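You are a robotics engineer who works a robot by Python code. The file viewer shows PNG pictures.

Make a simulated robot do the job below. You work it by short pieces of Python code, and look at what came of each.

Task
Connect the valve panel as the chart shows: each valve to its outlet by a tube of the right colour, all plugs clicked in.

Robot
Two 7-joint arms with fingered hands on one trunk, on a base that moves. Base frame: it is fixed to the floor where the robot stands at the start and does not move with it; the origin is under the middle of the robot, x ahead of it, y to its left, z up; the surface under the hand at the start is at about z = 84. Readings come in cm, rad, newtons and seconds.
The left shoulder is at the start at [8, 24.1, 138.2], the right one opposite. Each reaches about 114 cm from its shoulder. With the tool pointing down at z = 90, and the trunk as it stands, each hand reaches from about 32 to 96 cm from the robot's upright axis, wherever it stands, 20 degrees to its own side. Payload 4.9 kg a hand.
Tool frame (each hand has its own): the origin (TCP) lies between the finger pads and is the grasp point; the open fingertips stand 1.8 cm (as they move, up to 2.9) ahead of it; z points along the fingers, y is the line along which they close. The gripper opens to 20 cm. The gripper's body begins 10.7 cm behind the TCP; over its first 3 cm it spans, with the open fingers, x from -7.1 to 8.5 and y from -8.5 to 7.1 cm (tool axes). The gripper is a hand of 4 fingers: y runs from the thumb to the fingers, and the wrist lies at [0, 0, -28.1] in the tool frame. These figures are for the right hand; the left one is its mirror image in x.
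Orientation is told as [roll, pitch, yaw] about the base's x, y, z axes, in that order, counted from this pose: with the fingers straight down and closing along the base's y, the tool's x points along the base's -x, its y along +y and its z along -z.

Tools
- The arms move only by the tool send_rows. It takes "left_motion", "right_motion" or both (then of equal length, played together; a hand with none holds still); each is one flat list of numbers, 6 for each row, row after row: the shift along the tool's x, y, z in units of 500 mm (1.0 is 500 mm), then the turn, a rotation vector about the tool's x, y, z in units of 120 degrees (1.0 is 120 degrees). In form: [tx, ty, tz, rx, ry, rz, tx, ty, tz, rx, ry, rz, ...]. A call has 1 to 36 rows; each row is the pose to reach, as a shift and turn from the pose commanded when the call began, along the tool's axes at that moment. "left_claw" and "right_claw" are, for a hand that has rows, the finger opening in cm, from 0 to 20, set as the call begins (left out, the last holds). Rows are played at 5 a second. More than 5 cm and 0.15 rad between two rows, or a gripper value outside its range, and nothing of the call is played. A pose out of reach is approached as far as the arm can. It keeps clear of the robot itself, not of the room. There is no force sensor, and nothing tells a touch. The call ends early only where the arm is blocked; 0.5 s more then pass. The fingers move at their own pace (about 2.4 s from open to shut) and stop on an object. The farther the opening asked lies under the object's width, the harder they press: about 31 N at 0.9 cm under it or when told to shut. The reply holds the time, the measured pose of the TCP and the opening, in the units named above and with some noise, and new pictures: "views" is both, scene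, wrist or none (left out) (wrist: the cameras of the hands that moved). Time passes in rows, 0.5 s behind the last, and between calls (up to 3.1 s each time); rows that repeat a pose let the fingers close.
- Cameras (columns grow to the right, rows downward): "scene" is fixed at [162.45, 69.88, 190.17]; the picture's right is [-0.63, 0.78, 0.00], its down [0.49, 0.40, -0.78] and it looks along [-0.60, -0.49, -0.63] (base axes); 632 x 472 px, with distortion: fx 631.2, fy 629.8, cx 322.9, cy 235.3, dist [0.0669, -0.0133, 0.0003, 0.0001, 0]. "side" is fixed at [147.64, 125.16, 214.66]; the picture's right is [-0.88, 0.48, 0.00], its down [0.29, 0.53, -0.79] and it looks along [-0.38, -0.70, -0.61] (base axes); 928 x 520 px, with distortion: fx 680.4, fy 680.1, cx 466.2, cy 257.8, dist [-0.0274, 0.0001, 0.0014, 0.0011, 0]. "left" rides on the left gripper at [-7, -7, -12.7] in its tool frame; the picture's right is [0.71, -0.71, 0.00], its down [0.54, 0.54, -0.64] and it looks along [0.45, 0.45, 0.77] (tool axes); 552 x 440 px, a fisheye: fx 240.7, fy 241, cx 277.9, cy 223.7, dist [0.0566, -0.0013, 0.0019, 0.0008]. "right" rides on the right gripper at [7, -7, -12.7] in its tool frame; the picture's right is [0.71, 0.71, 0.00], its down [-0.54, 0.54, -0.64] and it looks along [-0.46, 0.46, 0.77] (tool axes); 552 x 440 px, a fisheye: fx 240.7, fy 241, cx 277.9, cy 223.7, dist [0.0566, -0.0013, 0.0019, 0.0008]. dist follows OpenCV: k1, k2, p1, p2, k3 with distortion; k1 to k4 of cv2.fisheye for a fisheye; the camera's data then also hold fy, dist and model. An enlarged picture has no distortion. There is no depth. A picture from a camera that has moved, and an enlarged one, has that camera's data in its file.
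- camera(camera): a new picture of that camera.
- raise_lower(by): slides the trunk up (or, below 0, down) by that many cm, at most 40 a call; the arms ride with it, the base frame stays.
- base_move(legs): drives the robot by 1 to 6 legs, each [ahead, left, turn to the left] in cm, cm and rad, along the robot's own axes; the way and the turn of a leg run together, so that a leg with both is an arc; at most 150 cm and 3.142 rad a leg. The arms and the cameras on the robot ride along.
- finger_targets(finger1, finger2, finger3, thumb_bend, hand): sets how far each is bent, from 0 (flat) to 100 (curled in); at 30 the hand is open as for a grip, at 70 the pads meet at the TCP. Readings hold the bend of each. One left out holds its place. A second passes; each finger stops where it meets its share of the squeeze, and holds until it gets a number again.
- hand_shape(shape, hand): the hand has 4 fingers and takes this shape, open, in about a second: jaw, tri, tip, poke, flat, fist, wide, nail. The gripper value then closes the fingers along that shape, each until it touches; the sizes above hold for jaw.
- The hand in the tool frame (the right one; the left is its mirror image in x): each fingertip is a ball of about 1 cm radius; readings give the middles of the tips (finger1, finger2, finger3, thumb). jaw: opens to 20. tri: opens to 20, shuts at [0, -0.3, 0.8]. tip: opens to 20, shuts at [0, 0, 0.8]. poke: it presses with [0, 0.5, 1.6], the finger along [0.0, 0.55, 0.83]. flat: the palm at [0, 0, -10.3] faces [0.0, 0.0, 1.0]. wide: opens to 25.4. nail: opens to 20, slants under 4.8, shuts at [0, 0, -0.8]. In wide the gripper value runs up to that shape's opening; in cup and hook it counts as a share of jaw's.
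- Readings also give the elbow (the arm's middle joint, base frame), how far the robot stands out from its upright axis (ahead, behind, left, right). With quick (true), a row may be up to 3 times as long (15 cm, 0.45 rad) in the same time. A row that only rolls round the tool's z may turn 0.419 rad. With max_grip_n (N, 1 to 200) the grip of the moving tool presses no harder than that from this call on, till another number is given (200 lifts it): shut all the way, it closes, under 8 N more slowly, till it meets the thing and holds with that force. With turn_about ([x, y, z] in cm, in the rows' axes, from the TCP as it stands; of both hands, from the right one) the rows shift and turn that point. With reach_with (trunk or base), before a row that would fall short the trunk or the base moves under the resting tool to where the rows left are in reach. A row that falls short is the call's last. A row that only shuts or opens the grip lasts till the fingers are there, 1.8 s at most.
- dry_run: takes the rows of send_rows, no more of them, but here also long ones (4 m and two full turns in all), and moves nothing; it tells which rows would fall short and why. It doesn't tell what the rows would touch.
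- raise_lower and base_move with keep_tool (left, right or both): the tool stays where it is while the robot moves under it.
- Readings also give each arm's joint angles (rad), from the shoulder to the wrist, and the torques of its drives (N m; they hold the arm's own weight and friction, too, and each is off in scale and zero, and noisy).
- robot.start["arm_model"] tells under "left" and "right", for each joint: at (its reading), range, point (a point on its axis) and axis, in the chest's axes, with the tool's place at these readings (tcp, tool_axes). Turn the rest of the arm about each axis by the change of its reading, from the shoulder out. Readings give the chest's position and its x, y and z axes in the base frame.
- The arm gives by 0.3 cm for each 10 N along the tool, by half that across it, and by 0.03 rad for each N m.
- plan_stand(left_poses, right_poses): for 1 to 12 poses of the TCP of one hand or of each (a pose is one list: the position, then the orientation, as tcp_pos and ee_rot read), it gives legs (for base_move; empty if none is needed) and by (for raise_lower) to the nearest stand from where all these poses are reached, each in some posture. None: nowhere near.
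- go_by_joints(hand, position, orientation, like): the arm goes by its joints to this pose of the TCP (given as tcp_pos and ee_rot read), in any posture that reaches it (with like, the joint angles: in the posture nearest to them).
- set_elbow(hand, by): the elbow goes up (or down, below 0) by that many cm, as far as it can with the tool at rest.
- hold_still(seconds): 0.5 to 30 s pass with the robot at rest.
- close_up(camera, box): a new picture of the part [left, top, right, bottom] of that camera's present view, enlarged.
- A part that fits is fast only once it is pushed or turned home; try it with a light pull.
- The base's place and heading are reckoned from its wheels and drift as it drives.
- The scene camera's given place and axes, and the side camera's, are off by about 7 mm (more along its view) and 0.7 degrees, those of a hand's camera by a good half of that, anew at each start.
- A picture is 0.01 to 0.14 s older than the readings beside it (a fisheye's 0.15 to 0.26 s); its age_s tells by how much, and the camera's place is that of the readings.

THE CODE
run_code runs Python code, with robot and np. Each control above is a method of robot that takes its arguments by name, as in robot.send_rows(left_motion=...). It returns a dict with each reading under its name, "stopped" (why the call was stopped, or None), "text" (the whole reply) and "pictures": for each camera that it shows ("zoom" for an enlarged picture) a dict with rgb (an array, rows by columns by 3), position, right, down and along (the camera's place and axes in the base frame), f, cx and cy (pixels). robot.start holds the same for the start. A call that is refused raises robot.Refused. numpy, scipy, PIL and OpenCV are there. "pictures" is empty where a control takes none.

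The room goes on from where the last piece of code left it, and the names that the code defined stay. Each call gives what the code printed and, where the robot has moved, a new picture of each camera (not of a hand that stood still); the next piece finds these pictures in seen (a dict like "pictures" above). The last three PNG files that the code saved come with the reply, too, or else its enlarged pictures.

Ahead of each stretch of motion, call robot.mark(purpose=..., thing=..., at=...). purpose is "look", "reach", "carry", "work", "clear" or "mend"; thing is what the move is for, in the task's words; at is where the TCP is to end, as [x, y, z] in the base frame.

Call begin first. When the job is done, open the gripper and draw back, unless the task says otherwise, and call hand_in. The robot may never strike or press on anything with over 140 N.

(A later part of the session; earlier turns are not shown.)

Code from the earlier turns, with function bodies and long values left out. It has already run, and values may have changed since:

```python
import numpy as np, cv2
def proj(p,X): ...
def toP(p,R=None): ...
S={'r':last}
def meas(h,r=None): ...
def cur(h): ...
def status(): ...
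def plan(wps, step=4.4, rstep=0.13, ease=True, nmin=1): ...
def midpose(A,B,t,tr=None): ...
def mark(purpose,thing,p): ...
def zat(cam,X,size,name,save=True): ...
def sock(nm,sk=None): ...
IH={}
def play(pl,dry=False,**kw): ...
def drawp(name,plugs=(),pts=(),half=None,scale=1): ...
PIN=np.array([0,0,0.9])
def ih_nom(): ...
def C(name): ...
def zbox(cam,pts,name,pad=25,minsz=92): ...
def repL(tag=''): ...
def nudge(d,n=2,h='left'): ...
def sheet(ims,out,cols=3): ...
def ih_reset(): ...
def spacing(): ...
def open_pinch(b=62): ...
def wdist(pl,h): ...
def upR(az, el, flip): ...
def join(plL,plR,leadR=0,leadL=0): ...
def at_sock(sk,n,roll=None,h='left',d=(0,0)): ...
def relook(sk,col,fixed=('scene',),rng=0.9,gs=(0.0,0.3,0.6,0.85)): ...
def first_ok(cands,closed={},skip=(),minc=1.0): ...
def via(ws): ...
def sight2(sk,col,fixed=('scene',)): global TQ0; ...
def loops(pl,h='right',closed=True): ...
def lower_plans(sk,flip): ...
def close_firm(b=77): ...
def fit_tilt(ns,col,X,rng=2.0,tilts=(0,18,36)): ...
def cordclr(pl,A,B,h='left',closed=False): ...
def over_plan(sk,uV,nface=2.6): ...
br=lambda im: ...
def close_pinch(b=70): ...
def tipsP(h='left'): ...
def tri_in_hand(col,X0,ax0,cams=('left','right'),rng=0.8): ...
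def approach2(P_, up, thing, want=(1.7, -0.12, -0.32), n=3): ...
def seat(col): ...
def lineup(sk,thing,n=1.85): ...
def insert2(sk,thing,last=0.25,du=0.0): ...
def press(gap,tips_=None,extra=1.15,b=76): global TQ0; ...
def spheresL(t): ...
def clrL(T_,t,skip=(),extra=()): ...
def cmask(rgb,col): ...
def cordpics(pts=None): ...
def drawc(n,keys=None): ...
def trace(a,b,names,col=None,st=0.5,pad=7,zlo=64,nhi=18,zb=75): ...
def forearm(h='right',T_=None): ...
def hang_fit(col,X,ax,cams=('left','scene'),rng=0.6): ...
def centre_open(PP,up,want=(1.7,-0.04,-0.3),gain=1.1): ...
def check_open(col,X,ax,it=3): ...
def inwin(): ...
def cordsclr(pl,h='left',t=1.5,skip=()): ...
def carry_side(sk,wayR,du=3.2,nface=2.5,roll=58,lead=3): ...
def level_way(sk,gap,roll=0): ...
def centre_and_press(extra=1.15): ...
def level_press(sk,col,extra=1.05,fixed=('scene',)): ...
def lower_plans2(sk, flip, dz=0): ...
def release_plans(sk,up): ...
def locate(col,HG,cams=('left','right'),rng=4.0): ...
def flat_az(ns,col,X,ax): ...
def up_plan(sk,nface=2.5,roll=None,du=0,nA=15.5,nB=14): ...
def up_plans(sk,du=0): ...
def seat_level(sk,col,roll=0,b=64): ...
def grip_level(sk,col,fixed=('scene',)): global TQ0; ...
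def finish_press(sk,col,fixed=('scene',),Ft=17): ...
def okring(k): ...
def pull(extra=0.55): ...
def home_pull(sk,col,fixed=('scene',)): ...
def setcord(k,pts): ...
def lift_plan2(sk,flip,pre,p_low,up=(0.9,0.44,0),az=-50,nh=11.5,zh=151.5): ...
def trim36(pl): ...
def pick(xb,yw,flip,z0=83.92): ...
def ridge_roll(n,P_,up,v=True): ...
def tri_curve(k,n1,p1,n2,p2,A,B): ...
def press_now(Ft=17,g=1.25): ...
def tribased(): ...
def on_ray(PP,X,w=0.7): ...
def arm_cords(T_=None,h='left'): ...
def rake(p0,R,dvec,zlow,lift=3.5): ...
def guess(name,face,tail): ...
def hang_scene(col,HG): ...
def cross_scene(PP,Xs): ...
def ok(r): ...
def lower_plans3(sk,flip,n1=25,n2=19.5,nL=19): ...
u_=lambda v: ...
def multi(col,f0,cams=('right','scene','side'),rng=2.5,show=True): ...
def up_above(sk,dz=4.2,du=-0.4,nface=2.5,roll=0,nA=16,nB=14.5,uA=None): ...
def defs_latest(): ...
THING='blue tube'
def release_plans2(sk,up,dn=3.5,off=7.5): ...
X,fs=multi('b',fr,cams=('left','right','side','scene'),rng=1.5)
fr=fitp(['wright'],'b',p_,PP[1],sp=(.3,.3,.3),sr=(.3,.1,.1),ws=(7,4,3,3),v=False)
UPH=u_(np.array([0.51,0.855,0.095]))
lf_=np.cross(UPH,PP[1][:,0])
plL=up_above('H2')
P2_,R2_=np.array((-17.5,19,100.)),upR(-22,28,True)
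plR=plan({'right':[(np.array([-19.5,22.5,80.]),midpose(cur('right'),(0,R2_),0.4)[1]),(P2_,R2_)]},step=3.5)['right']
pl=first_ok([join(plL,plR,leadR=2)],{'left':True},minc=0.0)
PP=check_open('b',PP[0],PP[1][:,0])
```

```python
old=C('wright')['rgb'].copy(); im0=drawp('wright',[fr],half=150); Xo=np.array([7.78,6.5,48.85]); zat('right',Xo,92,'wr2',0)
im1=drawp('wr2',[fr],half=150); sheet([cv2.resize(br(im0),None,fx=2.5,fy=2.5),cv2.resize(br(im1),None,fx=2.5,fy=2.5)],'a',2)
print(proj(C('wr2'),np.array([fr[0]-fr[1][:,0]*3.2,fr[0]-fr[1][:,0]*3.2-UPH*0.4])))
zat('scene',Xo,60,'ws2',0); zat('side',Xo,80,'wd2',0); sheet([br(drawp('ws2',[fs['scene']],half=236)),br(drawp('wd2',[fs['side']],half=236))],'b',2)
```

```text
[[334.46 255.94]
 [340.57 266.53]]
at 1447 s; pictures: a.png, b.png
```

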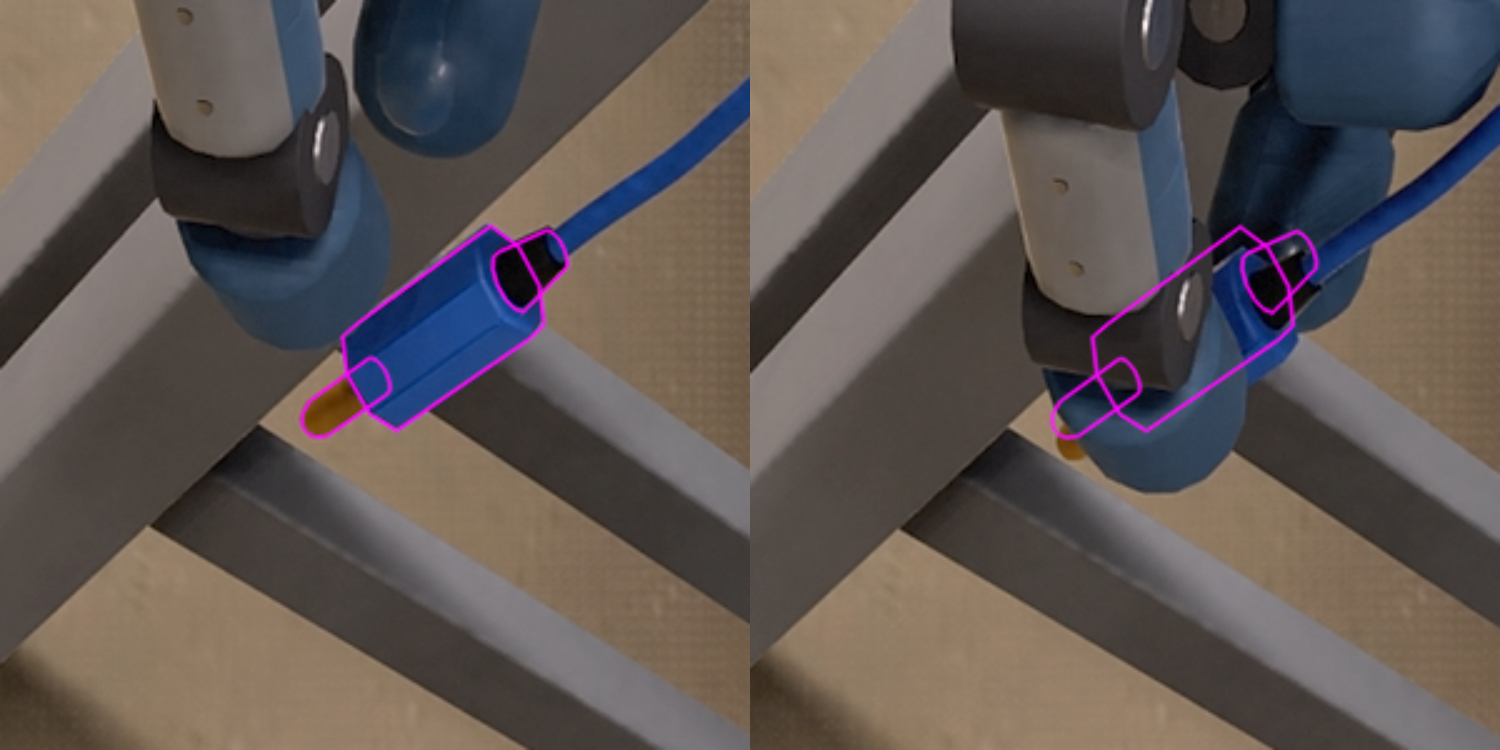

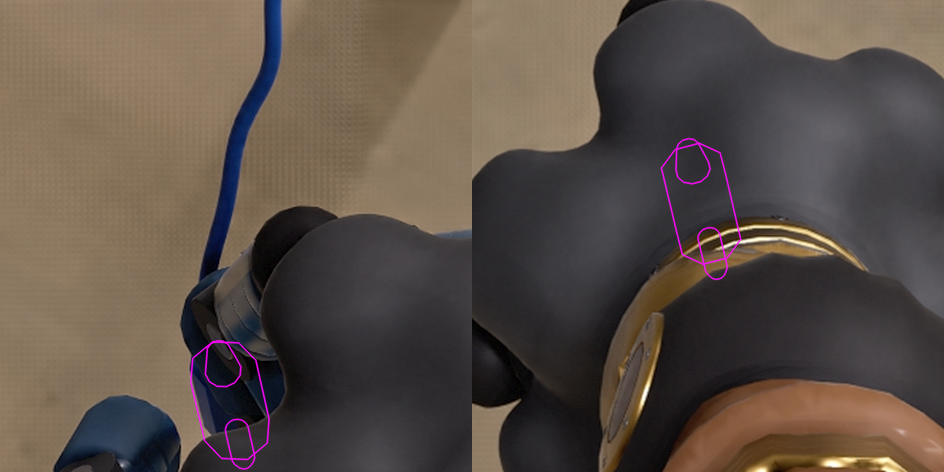

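```python
nudge(-UPH*0.21+lf_*0.1,1)
```

```text
at 1448 s; pictures: scene, side
```

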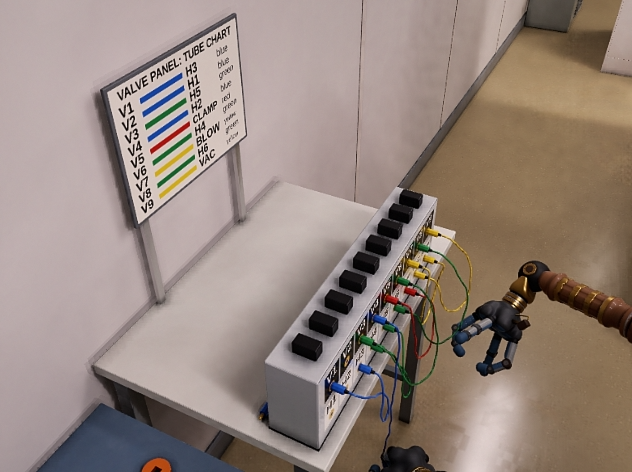

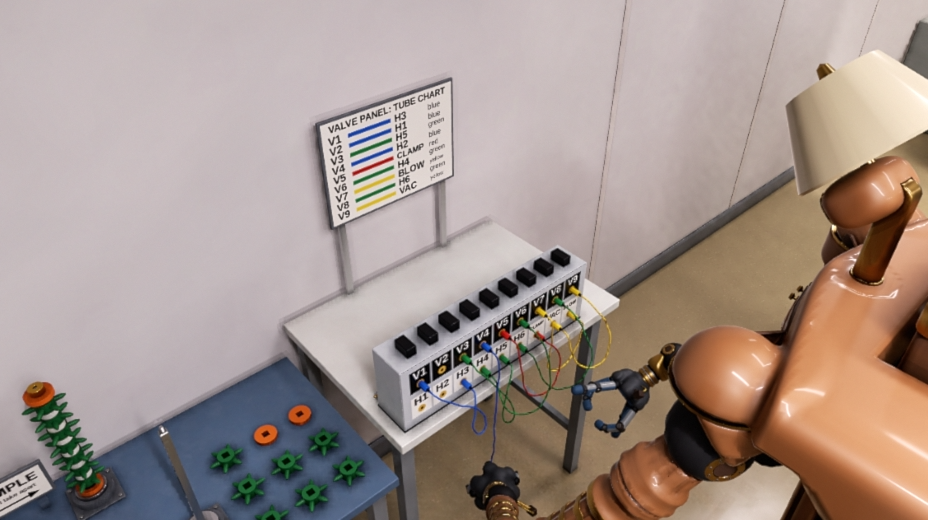

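```python
PP=check_open('b',PP[0],PP[1][:,0]); X=np.array([7.62,6.24,48.78]); tb=tribased(); rl_=ih_nom()['R'].T@(IH['left']['p']-PIN)
if -0.33<rl_[2]<0.0 and 1.4<rl_[0]<1.85: print(close_pinch(72))
```

```text
left face from pinch (ax,left,up) [ 1.8   0.15 -0.09] axis left/up deg [ 0.7 -0.2]
[ 7.51  6.27 48.71] flats off by 4 [(190, 0.0), (189, 0.01), (190, 0.0)]
tri-based [ 1.72  0.06 -0.05]
bend [67.0, 100.0, 67.0, 92.0] spacing 3.05 [-1.52  0.02  1.    1.53  0.02  1.01]
True
at 1449 s; pictures: scene, side, a.png
```

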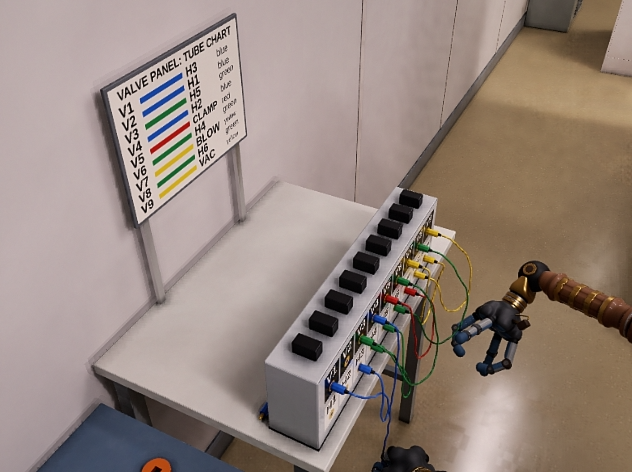

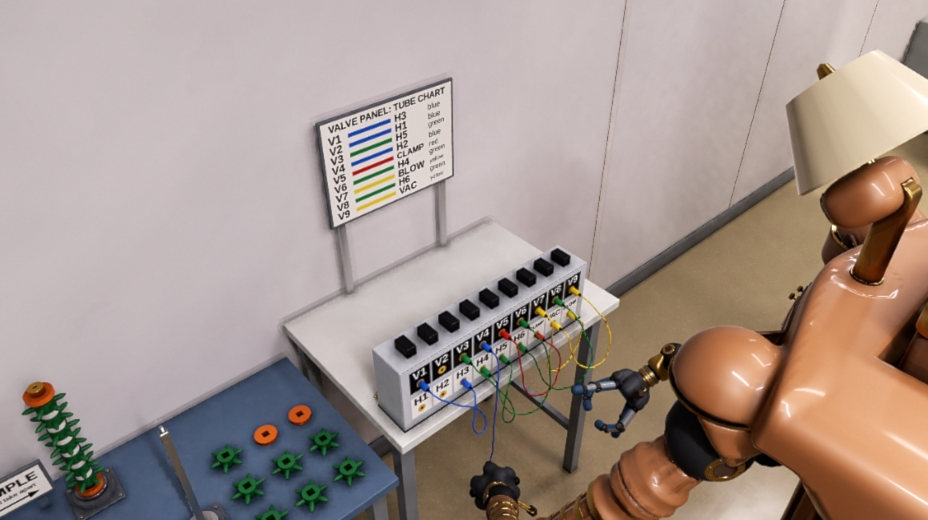

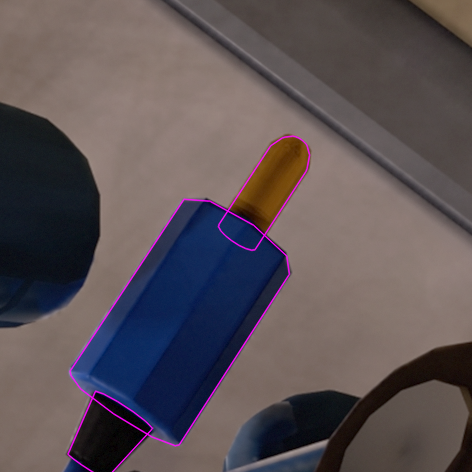

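```python
seat('b'); ih_reset(); ROLL=0; AXS=np.array([0,-1.,0])
plL=up_above('H2',dz=4.6,du=-0.6); P2_,R2_=np.array((-17.5,19,100.)),upR(-22,28,True)
plR=plan({'right':[(np.array([-19.5,22.5,80.]),midpose(cur('right'),(0,R2_),0.4)[1]),(P2_,R2_)]},step=3.5)['right']
pl=first_ok([join(plL,plR,leadR=2)],{'left':True},minc=0.0); cordsclr(pl,'left',1.5); cordsclr(pl,'right'); print(wdist(pl,'left').round())
for T_ in pl['left'][-7:]: print(T_[0].round(1),clrL(T_,1.5))
```

```text
left face from pinch (ax,left,up) [ 2.04 -0.08 -0.47] axis left/up deg [2.5 1.6]
edges 152
by tips left face from pinch (ax,left,up) [1.85 0.18 0.11] axis left/up deg [2.5 1.6]
rel to tips [1.8  0.18 0.2 ] roll -2.0 spacing 3.05
rows 31 every row is in reach
left H3 1.9 (row 30, at [ 3.5  0.  -1.2]); V3 2.1 (row 26, at [ 3.5  0.  -1.2]); V1 2.7 (row 26, at [-3.5  0.  -1.2])
right V9 10.4 (row 11, at [ 0.   6.3 -4.6]); V8 10.9 (row 11, at [ 0.   6.3 -4.6]); table 11.7 (row 0, at [14.6  0.  -1. ])
hands 23.5 (row 25)
candidate 0
left to cords: ['V3 [] at [ 3.5  0.  -1.2]', 'V1 [(26, 0.6), (27, -0.4), (28, -0.2), (29, 0.4), (30, 0.6)] at [-3.5  0.  -1.2]']
right to cords: ['V8 [] at [12.6  0.  -1. ]']
[79. 79. 78. 76. 75. 73. 71. 69. 68. 66. 65. 63. 61. 59. 57. 55. 53. 52. 50. 48. 46. 44. 43. 42. 42. 46. 47. 48. 49. 49. 49.]
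[18.9 10.9 94. ] V3 6.7 [3.5, 0.0, -1.2] | V1 7.1 [-3.5, 0.0, -1.2] | H3 7.5 [1.5, 0.0, 0.9]
[18.6  6.8 94.7] V3 3.0 [3.5, 0.0, -1.2] | V1 3.7 [-3.5, 0.0, -1.2] | panel 5.1 [0.0, -4.5, -5.0]
[18.6  5.6 94.5] V3 2.2 [4.2, 0.0, -2.9] | V1 2.9 [-4.2, 0.0, -2.9] | panel 3.8 [0.0, -4.5, -5.0]
[18.8  5.2 93.2] V3 2.5 [4.8, 0.0, -4.5] | V1 2.8 [-4.8, 0.0, -4.5] | panel 3.4 [0.0, -4.5, -5.0]
[19.   5.1 91.5] V3 3.1 [4.8, 0.0, -4.5] | H3 3.2 [3.5, 0.0, -1.2] | V1 3.2 [-4.8, 0.0, -4.5]
[19.2  5.1 90.4] H3 2.5 [3.5, 0.0, -1.2] | panel 3.3 [0.0, -4.5, -5.0] | V1 3.8 [-4.8, 0.0, -4.5]
[19.2  5.1 89.9] H3 2.3 [3.5, 0.0, -1.2] | panel 3.3 [0.0, -4.5, -5.0] | V1 4.2 [-4.8, 0.0, -4.5]
at 1449 s; pictures: scene, side, a.png
```

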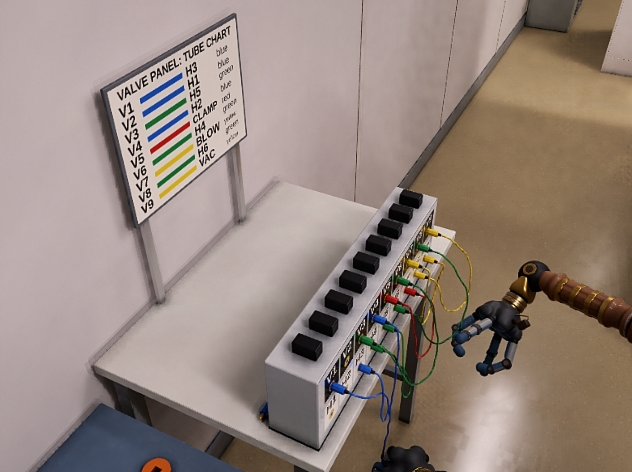

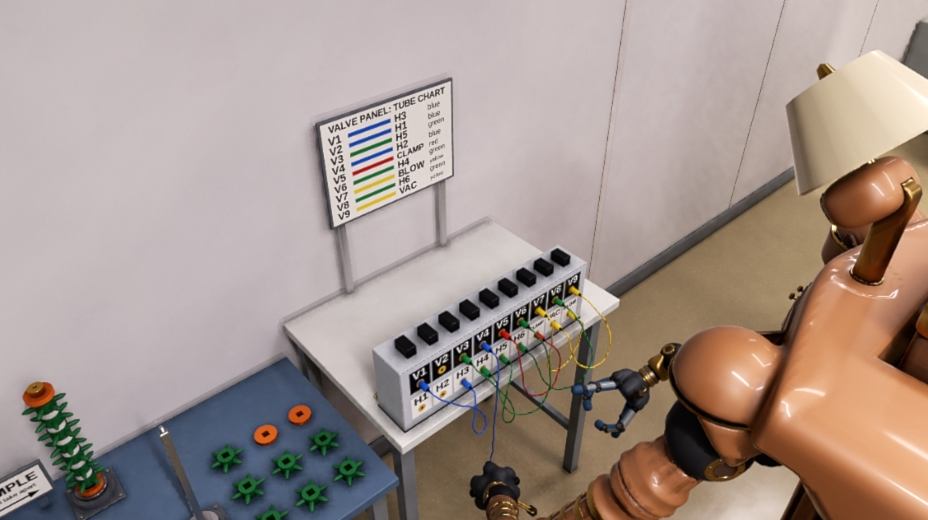

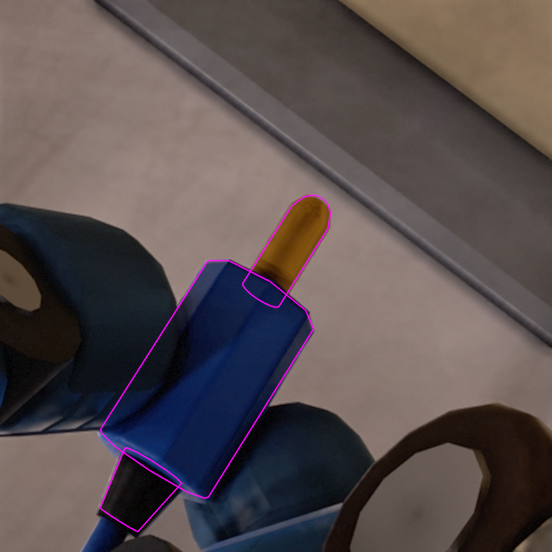

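```python
mark('carry',THING,pl['left'][-1][0]); play(pl,right_claw=2.8); status()
```

```text
t 1455.3 base [-0.61 72.75] -90.3 chest z 137.75
left tcp [19.04  5.09 89.9 ] err [-0.14  0.03 -0.04] [ 0.04 -0.34 -0.03] elbow [ 50.08  28.75 139.04] q [ 0.7   1.66 -2.33  2.13  0.38 -1.04 -1.14] bend [67.0, 100.0, 67.0, 92.0]
right tcp [-17.03  18.74  99.96] err [ 0.47 -0.26 -0.04] [-0.08  0.1  -0.38] elbow [-24.69  61.53  92.91] q [ 1.3  -0.04 -0.89  2.21  1.15 -1.88  0.53] bend [0.0, 71.0, 0.0, 60.0]
at 1456 s; pictures: scene, right, left, side
```

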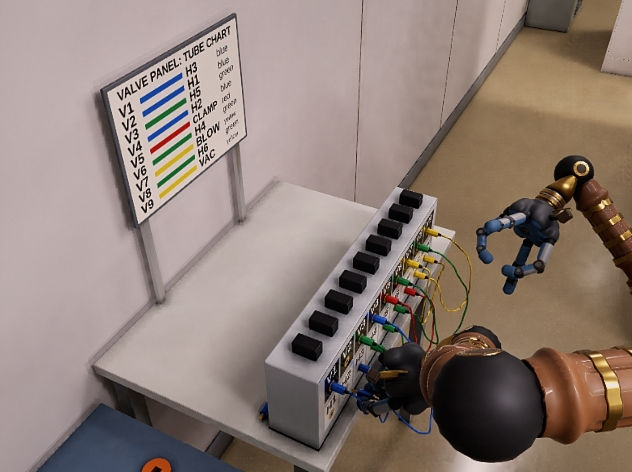

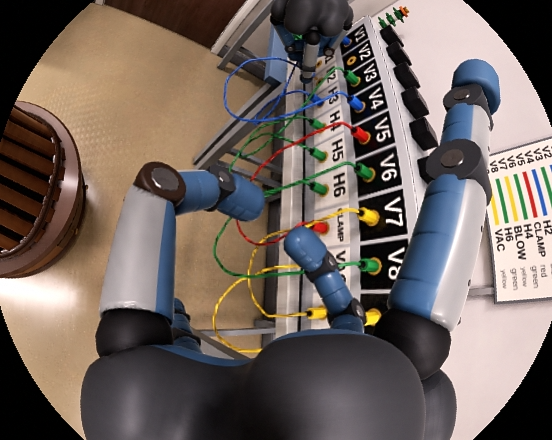

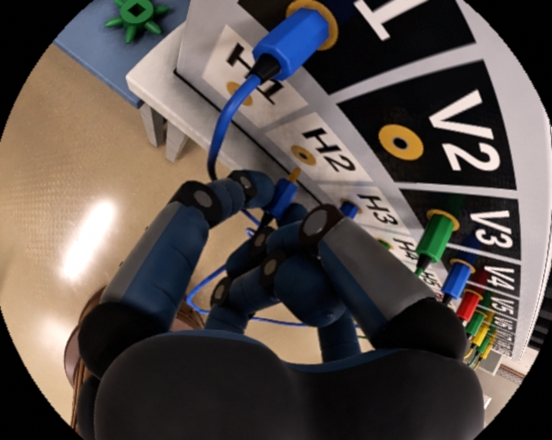

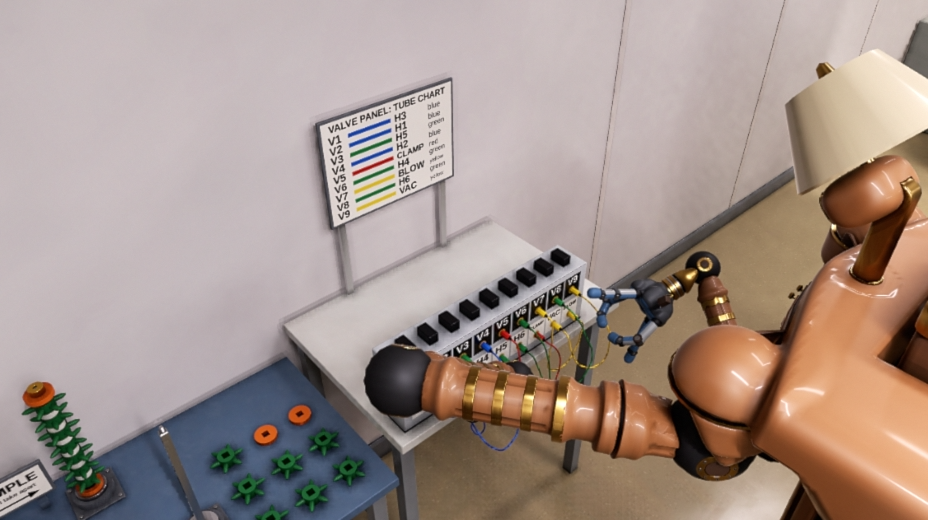

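```python
sight2('H2','b',('scene',))
zat('scene',sock('H2')+[0,5,0],130,'q3',0); zat('side',sock('H2')+[0,5,0],150,'q4',0); zat('right',sock('H2')+[0,5,0],150,'q5',0)
sheet([br(drawp(n_,[],[])) for n_ in ('q3','q4','q5')],'b',3)
```

```text
left [('H2', 60), ('V1', 41), ('V2', 60), ('V3', 32), ('H1', 31)] shift [-0.09  0.    0.14] rot [ 0.12  0.07 -0.12] res 1.4
scene [('V1', 41), ('H1', 41), ('H2', 29)] shift [-0.01 -0.02  0.02] rot [ 0. -0.  0.] res 0.3
left face from pinch (ax,left,up) [1.77 0.16 0.12] axis left/up deg [ 1.5 -0.1]
edges [np.int64(146), np.int64(76)]
tip - socket (u,n,z) [-0.11  1.12  0.38] face [-0.15  2.57  0.38] axis err deg (u,z) [ 1.7 -0.1]
tips [-1.52  0.02  1.    1.53  0.02  1.01] left by tips -0.01
off [-0.18 -0.19  0.11]
at 1456 s; pictures: a.png, b.png
```

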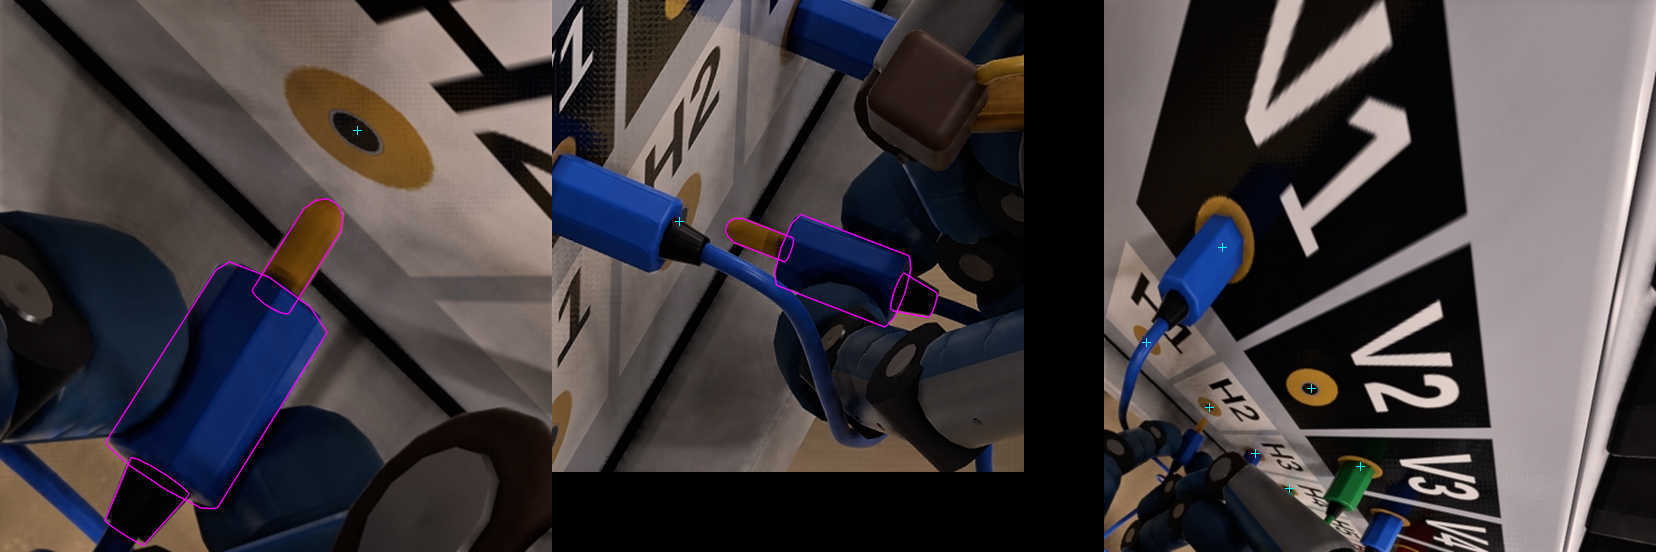

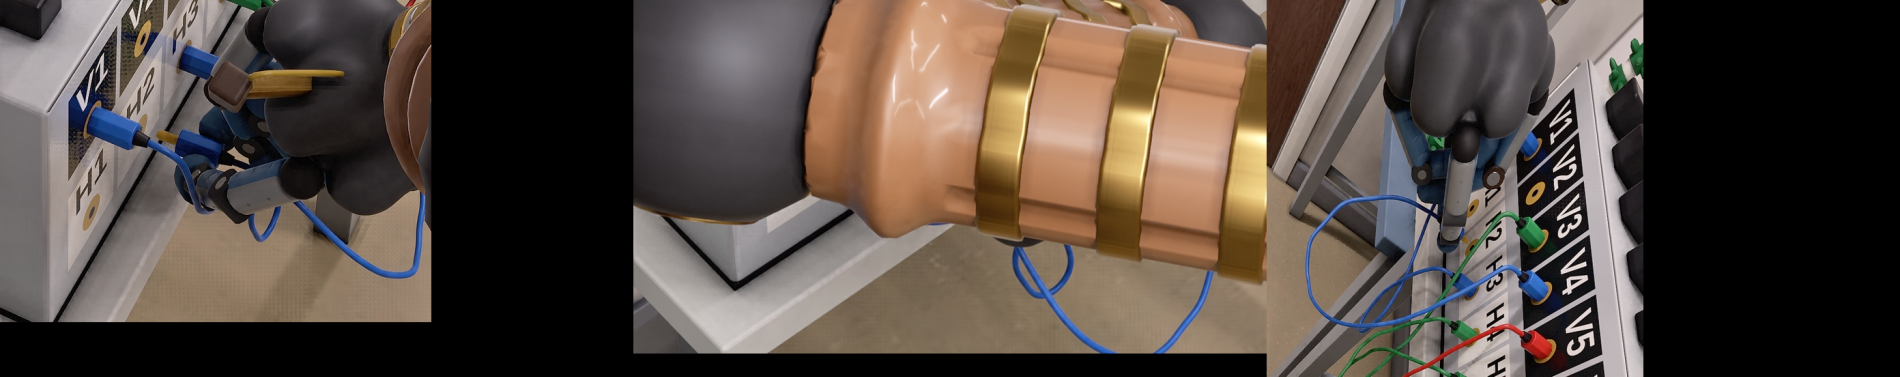

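```python
lineup('H2',THING,n=1.9)
```

```text
tip now [ 0.15  0.46 -0.01]
at 1457 s; pictures: scene, left, side
```

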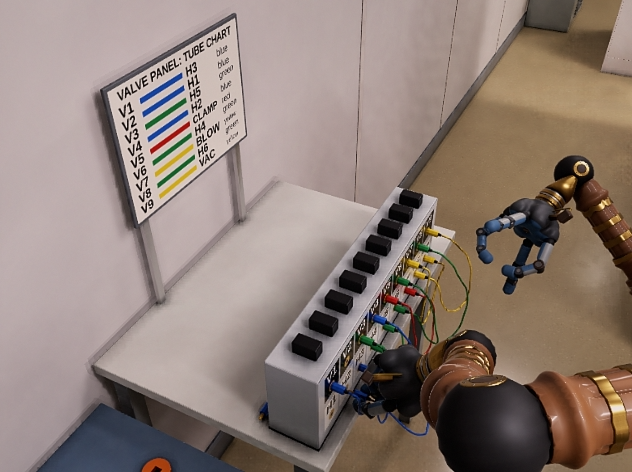

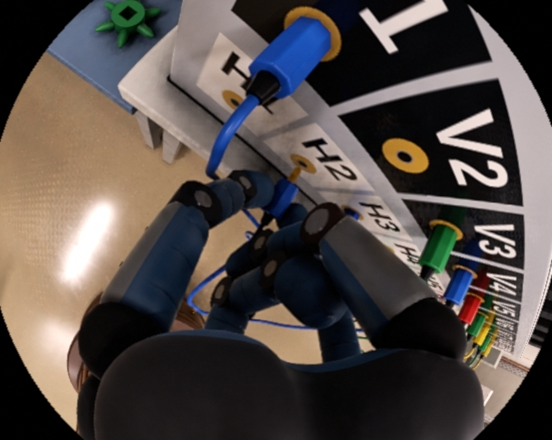

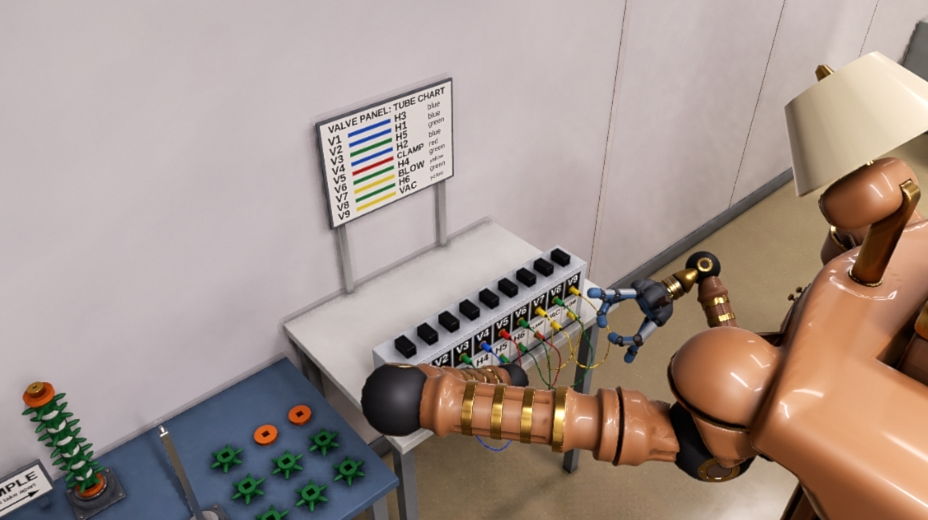

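```python
sight2('H2','b',('scene',))
if np.abs(S['tip'][[0,2]]).max()<0.2: print(insert2('H2',THING))
```

```text
left [('H2', 52), ('V1', 41), ('V2', 58), ('V3', 33)] shift [-0.24 -0.02  0.28] rot [ 0.07  0.13 -0.13] res 1.3
scene [('V1', 41), ('H1', 41), ('H2', 30)] shift [-0.01 -0.02  0.01] rot [ 0. -0.  0.] res 0.3
left face from pinch (ax,left,up) [ 1.9   0.06 -0.07] axis left/up deg [3.3 2.1]
edges [np.int64(132), np.int64(45)]
tip - socket (u,n,z) [ 0.03  0.32 -0.15] face [-0.02  1.76 -0.21] axis err deg (u,z) [1.9 2.2]
tips [-1.52  0.02  1.    1.53  0.02  1.01] left by tips -0.01
off [-0.25 -0.19  0.12]
start err [ 0.02 -0.04  0.14] F on plug [ 0. -2.  1.] tips [-1.34  0.02  0.99  1.53  0.02  1.01]
tip [-0.02 -0.46  0.24] fingers moved [ 0.18  0.   -0.01  0.    0.    0.  ]
in err [0.01 0.21 0.03] F on plug [ 0. -7.  0.] tips [-1.32  0.18  0.98  1.51  0.19  1.03]
tip [-0.02 -1.    0.34]
True
at 1459 s; pictures: scene, left, side, a.png
```

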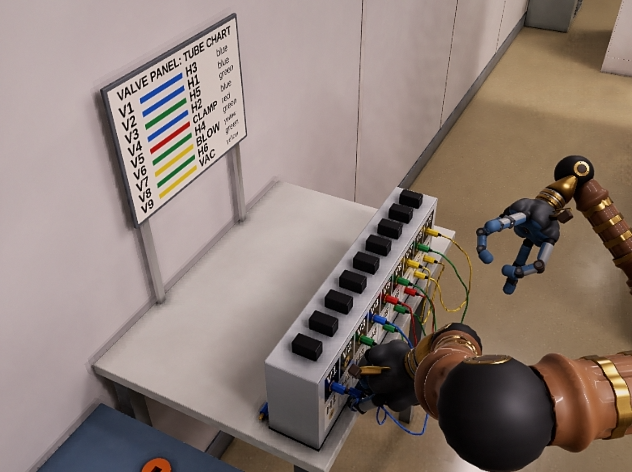

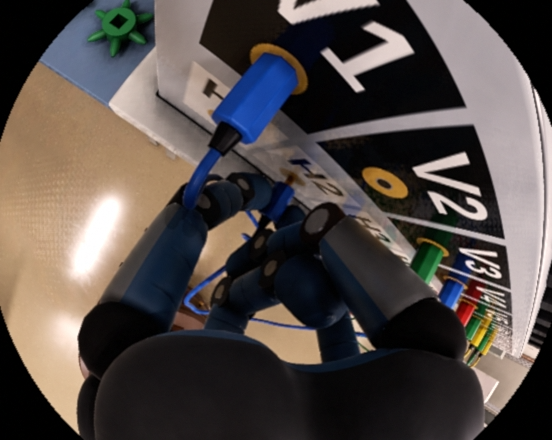

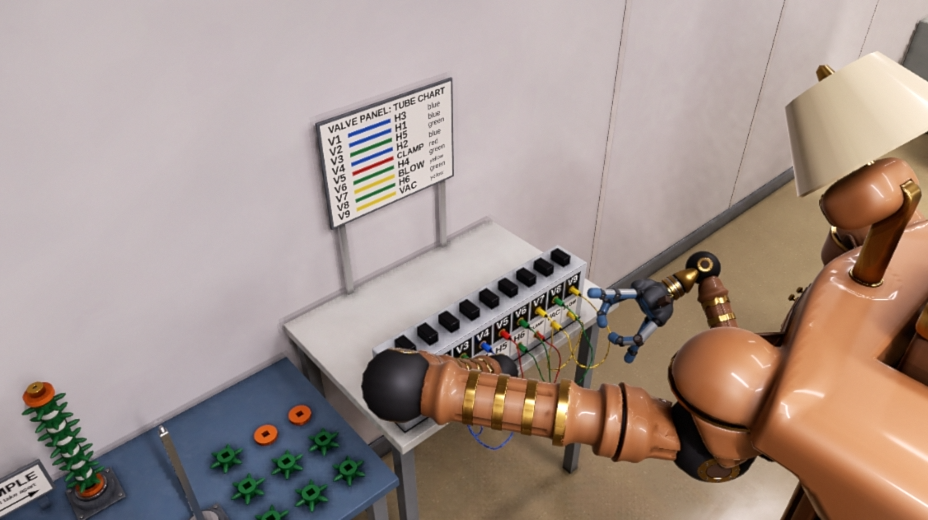

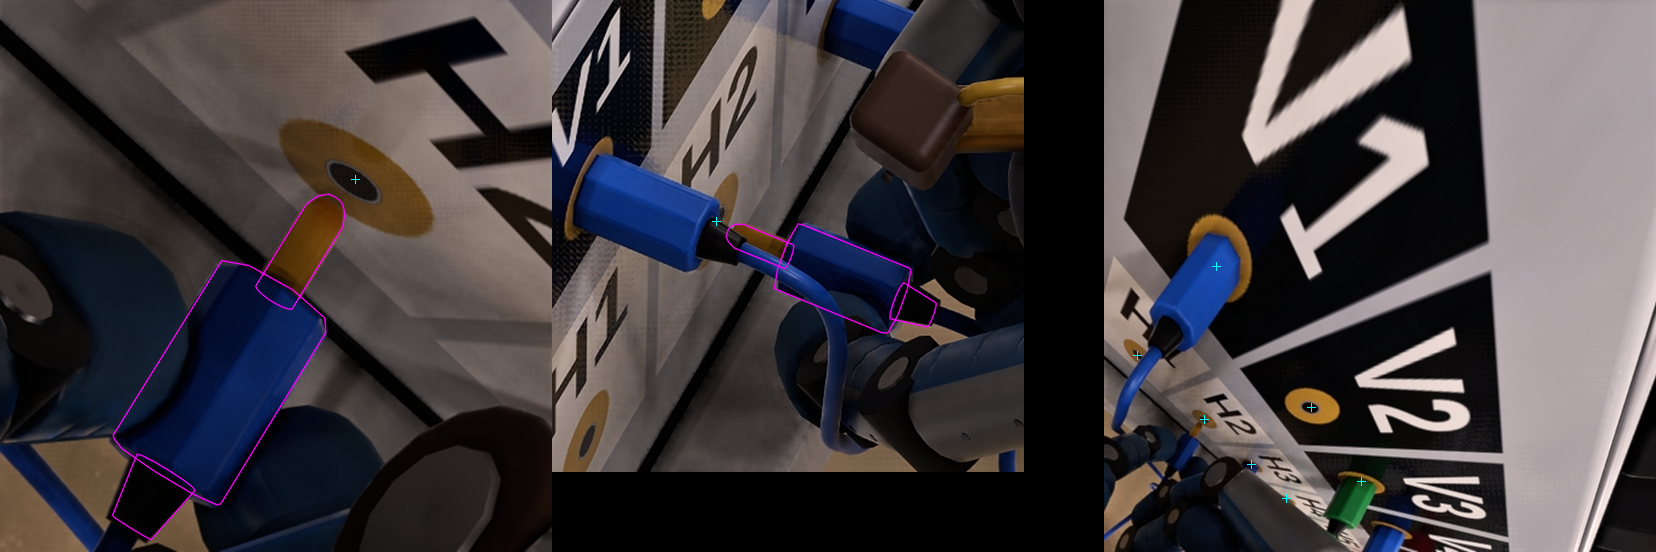

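```python
ims=relook('H2','b',gs=(0.6,0.85,1.1),fixed=()); zat('scene',sock('H2')+[0,2.5,0],70,'q1',0); sheet(ims+[br(drawp('q1',[],[sock('H2')]))],'b',2); repL(); print(spacing())
```

```text
gap 0.83 axis(u,z) [0.9 2.1] 134 grip point [-0.04  2.63 -0.09] tips [ 1.43  2.52  0.26 -1.4   2.66  0.22]
 err [0.01 0.21 0.03] F on plug [ 0. -7.  0.] tips [-1.32  0.18  0.98  1.51  0.19  1.03]
2.830459326681802
at 1459 s; pictures: b.png
```

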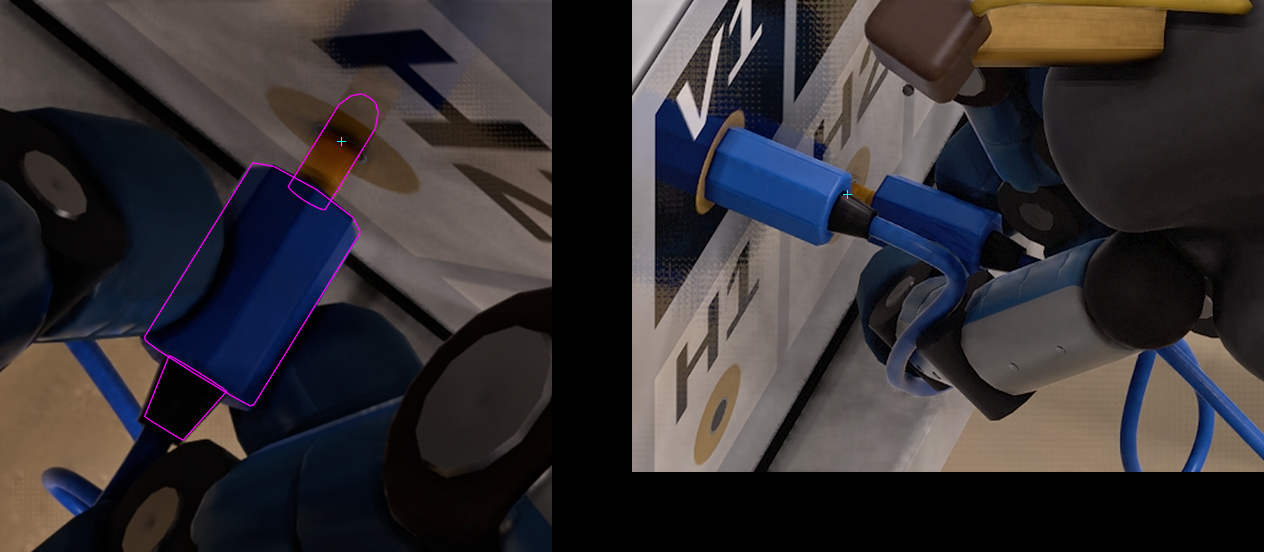

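```python
print(clrL(toP(*meas('left')),1.5)); nudge([0,-0.05,-0.2],2); repL()
```

```text
panel 1.0 [0.0, -4.5, -5.0] | V1 1.9 [-5.4, 0.0, -7.3] | H3 2.2 [3.5, 0.0, -1.2]
 err [0.12 0.13 0.12] F on plug [ 0. -6. -0.] tips [-1.32  0.18  0.98  1.51  0.19  1.03]
at 1460 s; pictures: scene, side
```

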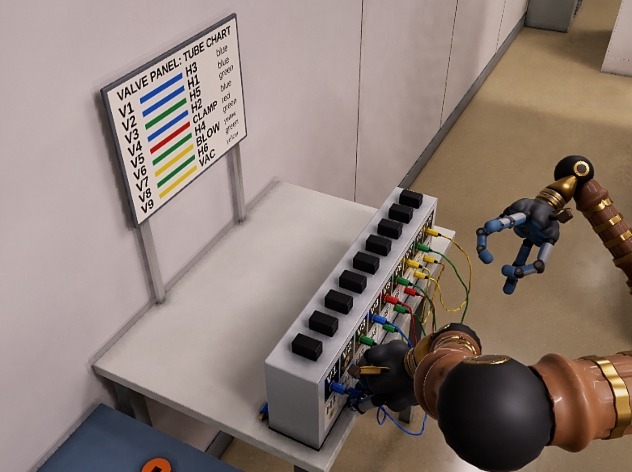

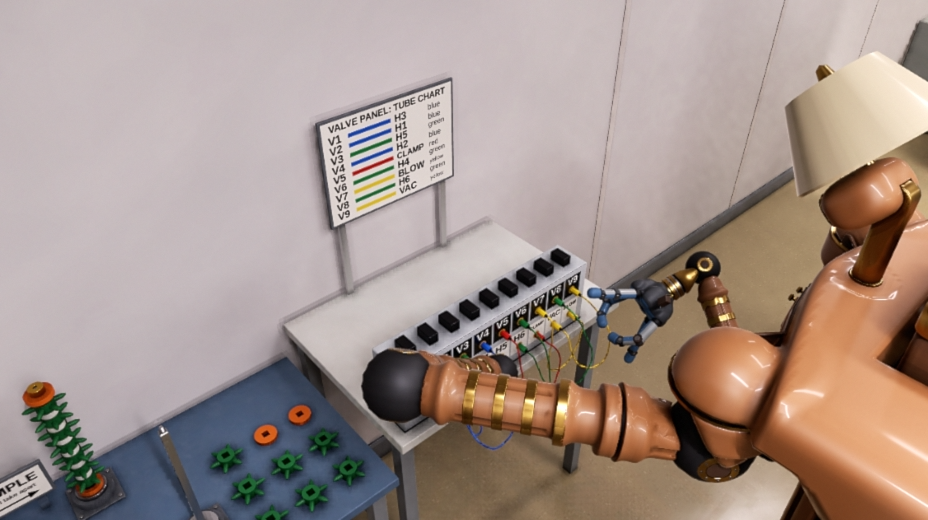

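```python
ims=relook('H2','b',gs=(0.6,0.85,1.1),fixed=()); zat('right',sock('H2')+[0,2.5,3],70,'q1',0); sheet(ims+[br(drawp('q1',[],[sock('H2')]))],'b',2); repL(); print(spacing())
```

```text
gap 0.62 axis(u,z) [0.7 2.2] 143 grip point [-0.04  2.42 -0.09] tips [ 1.38  2.3   0.16 -1.44  2.44  0.12]
 err [0.12 0.13 0.12] F on plug [ 0. -6. -0.] tips [-1.32  0.18  0.98  1.51  0.19  1.03]
2.830459326681802
at 1460 s; pictures: b.png
```

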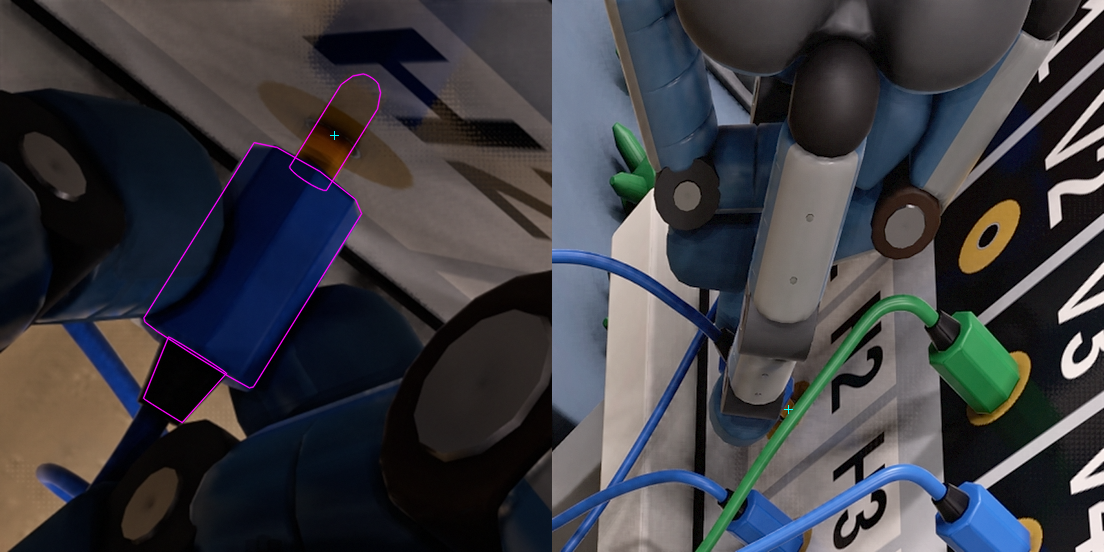

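```python
mark('work',THING,at_sock('H2',0.0)[0])
pl=plan({'left':level_way('H2',0.62,0)},rstep=0.14)
for T_ in pl['left'][::3]+pl['left'][-1:]: print(clrL(T_,2.45))
cordsclr(pl,t=2.45); w=wdist(pl,'left').min(); print(w); pl=first_ok([pl],{'left':True},minc=-0.8)
if pl and w>=34: open_pinch(64); play(pl); status()
```

```text
H3 1.2 [4.4, 0.0, -1.2] | panel 1.2 [-2.4, 0.0, 0.9] | V1 2.5 [-5.9, 0.0, -7.3]
H3 0.9 [4.4, 0.0, -1.2] | panel 1.8 [-2.4, 0.0, 0.9] | table 3.9 [2.4, 0.0, 0.9]
H3 0.9 [4.4, 0.0, -1.2] | panel 1.9 [-2.4, 0.0, 0.9] | table 3.8 [2.4, 0.0, 0.9]
H3 0.9 [4.4, 0.0, -1.2] | panel 1.9 [-2.4, 0.0, 0.9] | table 3.8 [2.4, 0.0, 0.9]
left to cords: ['V3 [] at [ 5.75  0.   -4.5 ]', 'V1 [(0, 0.7), (1, 0.5), (2, 0.3), (3, 0.2), (4, 0.2), (5, 0.2), (6, 0.3), (7, 0.3)] at [ 0.  -1.  -3.3]']
50.0
rows 8 every row is in reach
left panel 1.2 (row 0, at [-1.5  0.   0.9]); H3 1.2 (row 1, at [ 3.5  0.  -1.2]); V1 2.7 (row 0, at [-4.8  0.  -4.5])
candidate 0
bend [64.0, 100.0, 64.0, 93.0] spacing 4.74
t 1463.4 base [-0.61 72.75] -90.3 chest z 137.54
left tcp [19.33  3.94 88.74] err [-0.11  0.08 -0.05] [ 0.25 -0.07  0.2 ] elbow [ 51.8   38.24 115.08] q [ 0.9   1.12 -2.47  1.89 -0.85 -1.46 -1.01] bend [64.0, 100.0, 64.0, 92.0]
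right tcp [-17.03  18.74  99.97] err [ 0.47 -0.26 -0.03] [-0.08  0.1  -0.32] elbow [-24.73  61.39  92.67] q [ 1.26 -0.04 -0.85  2.21  1.15 -1.88  0.54] bend [0.0, 71.0, 0.0, 60.0]
at 1464 s; pictures: scene, left, side
```

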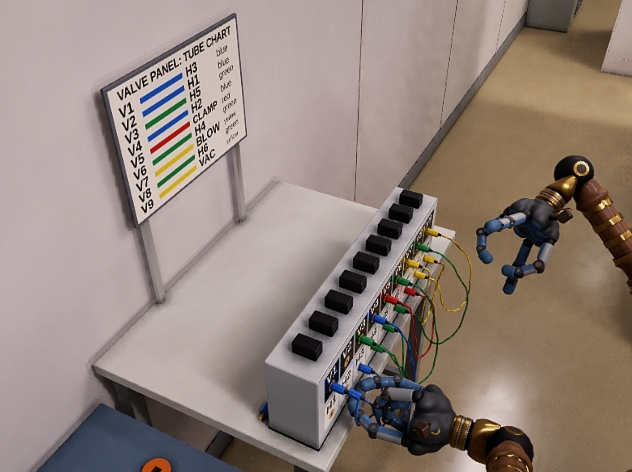

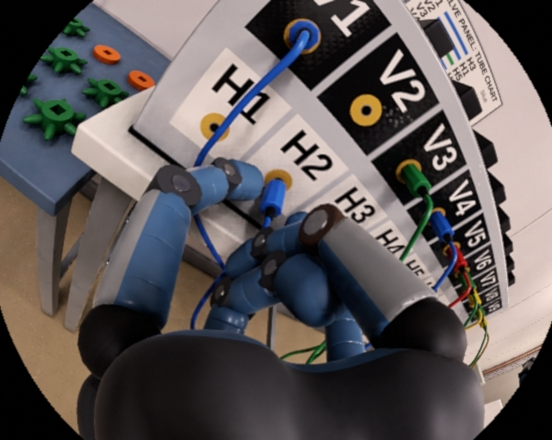

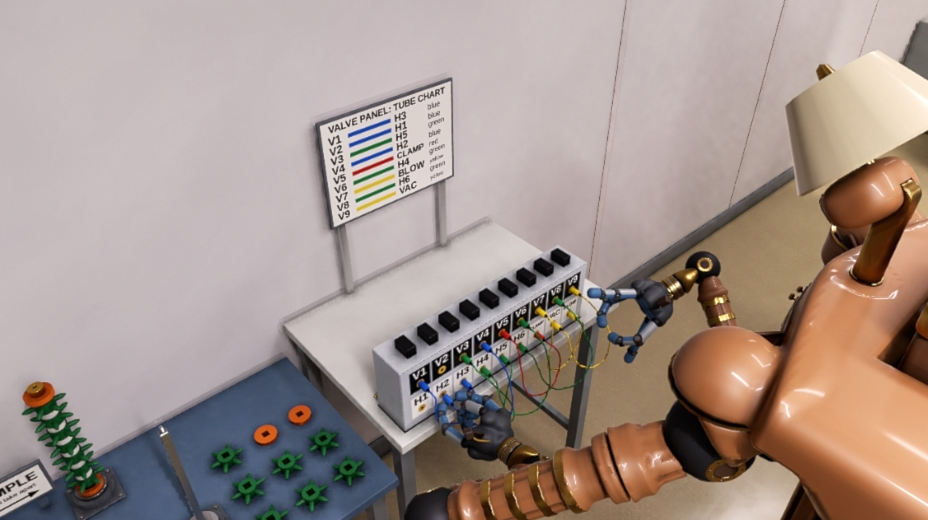

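```python
grip_level('H2','b',fixed=('side',))
```

```text
gap 0.72 axis(u,z) [-1.1  9. ] 181 grip point [ 0.07  2.49 -0.38] tips [ 2.42  3.07 -0.09 -2.52  3.06 -0.15]
centred by [ 0.05 -0.24 -0.23]
bend [69.0, 100.0, 69.0, 92.0] spacing 2.85
start err [-0.07  0.4  -0.01] F on plug [ -1. -12.   1.] tips [-1.39  0.12  0.61  1.45  0.13  0.58]
e0 [ 0.04 -0.03 -0.04]
at 1477 s; pictures: scene, left, side, b.png
```

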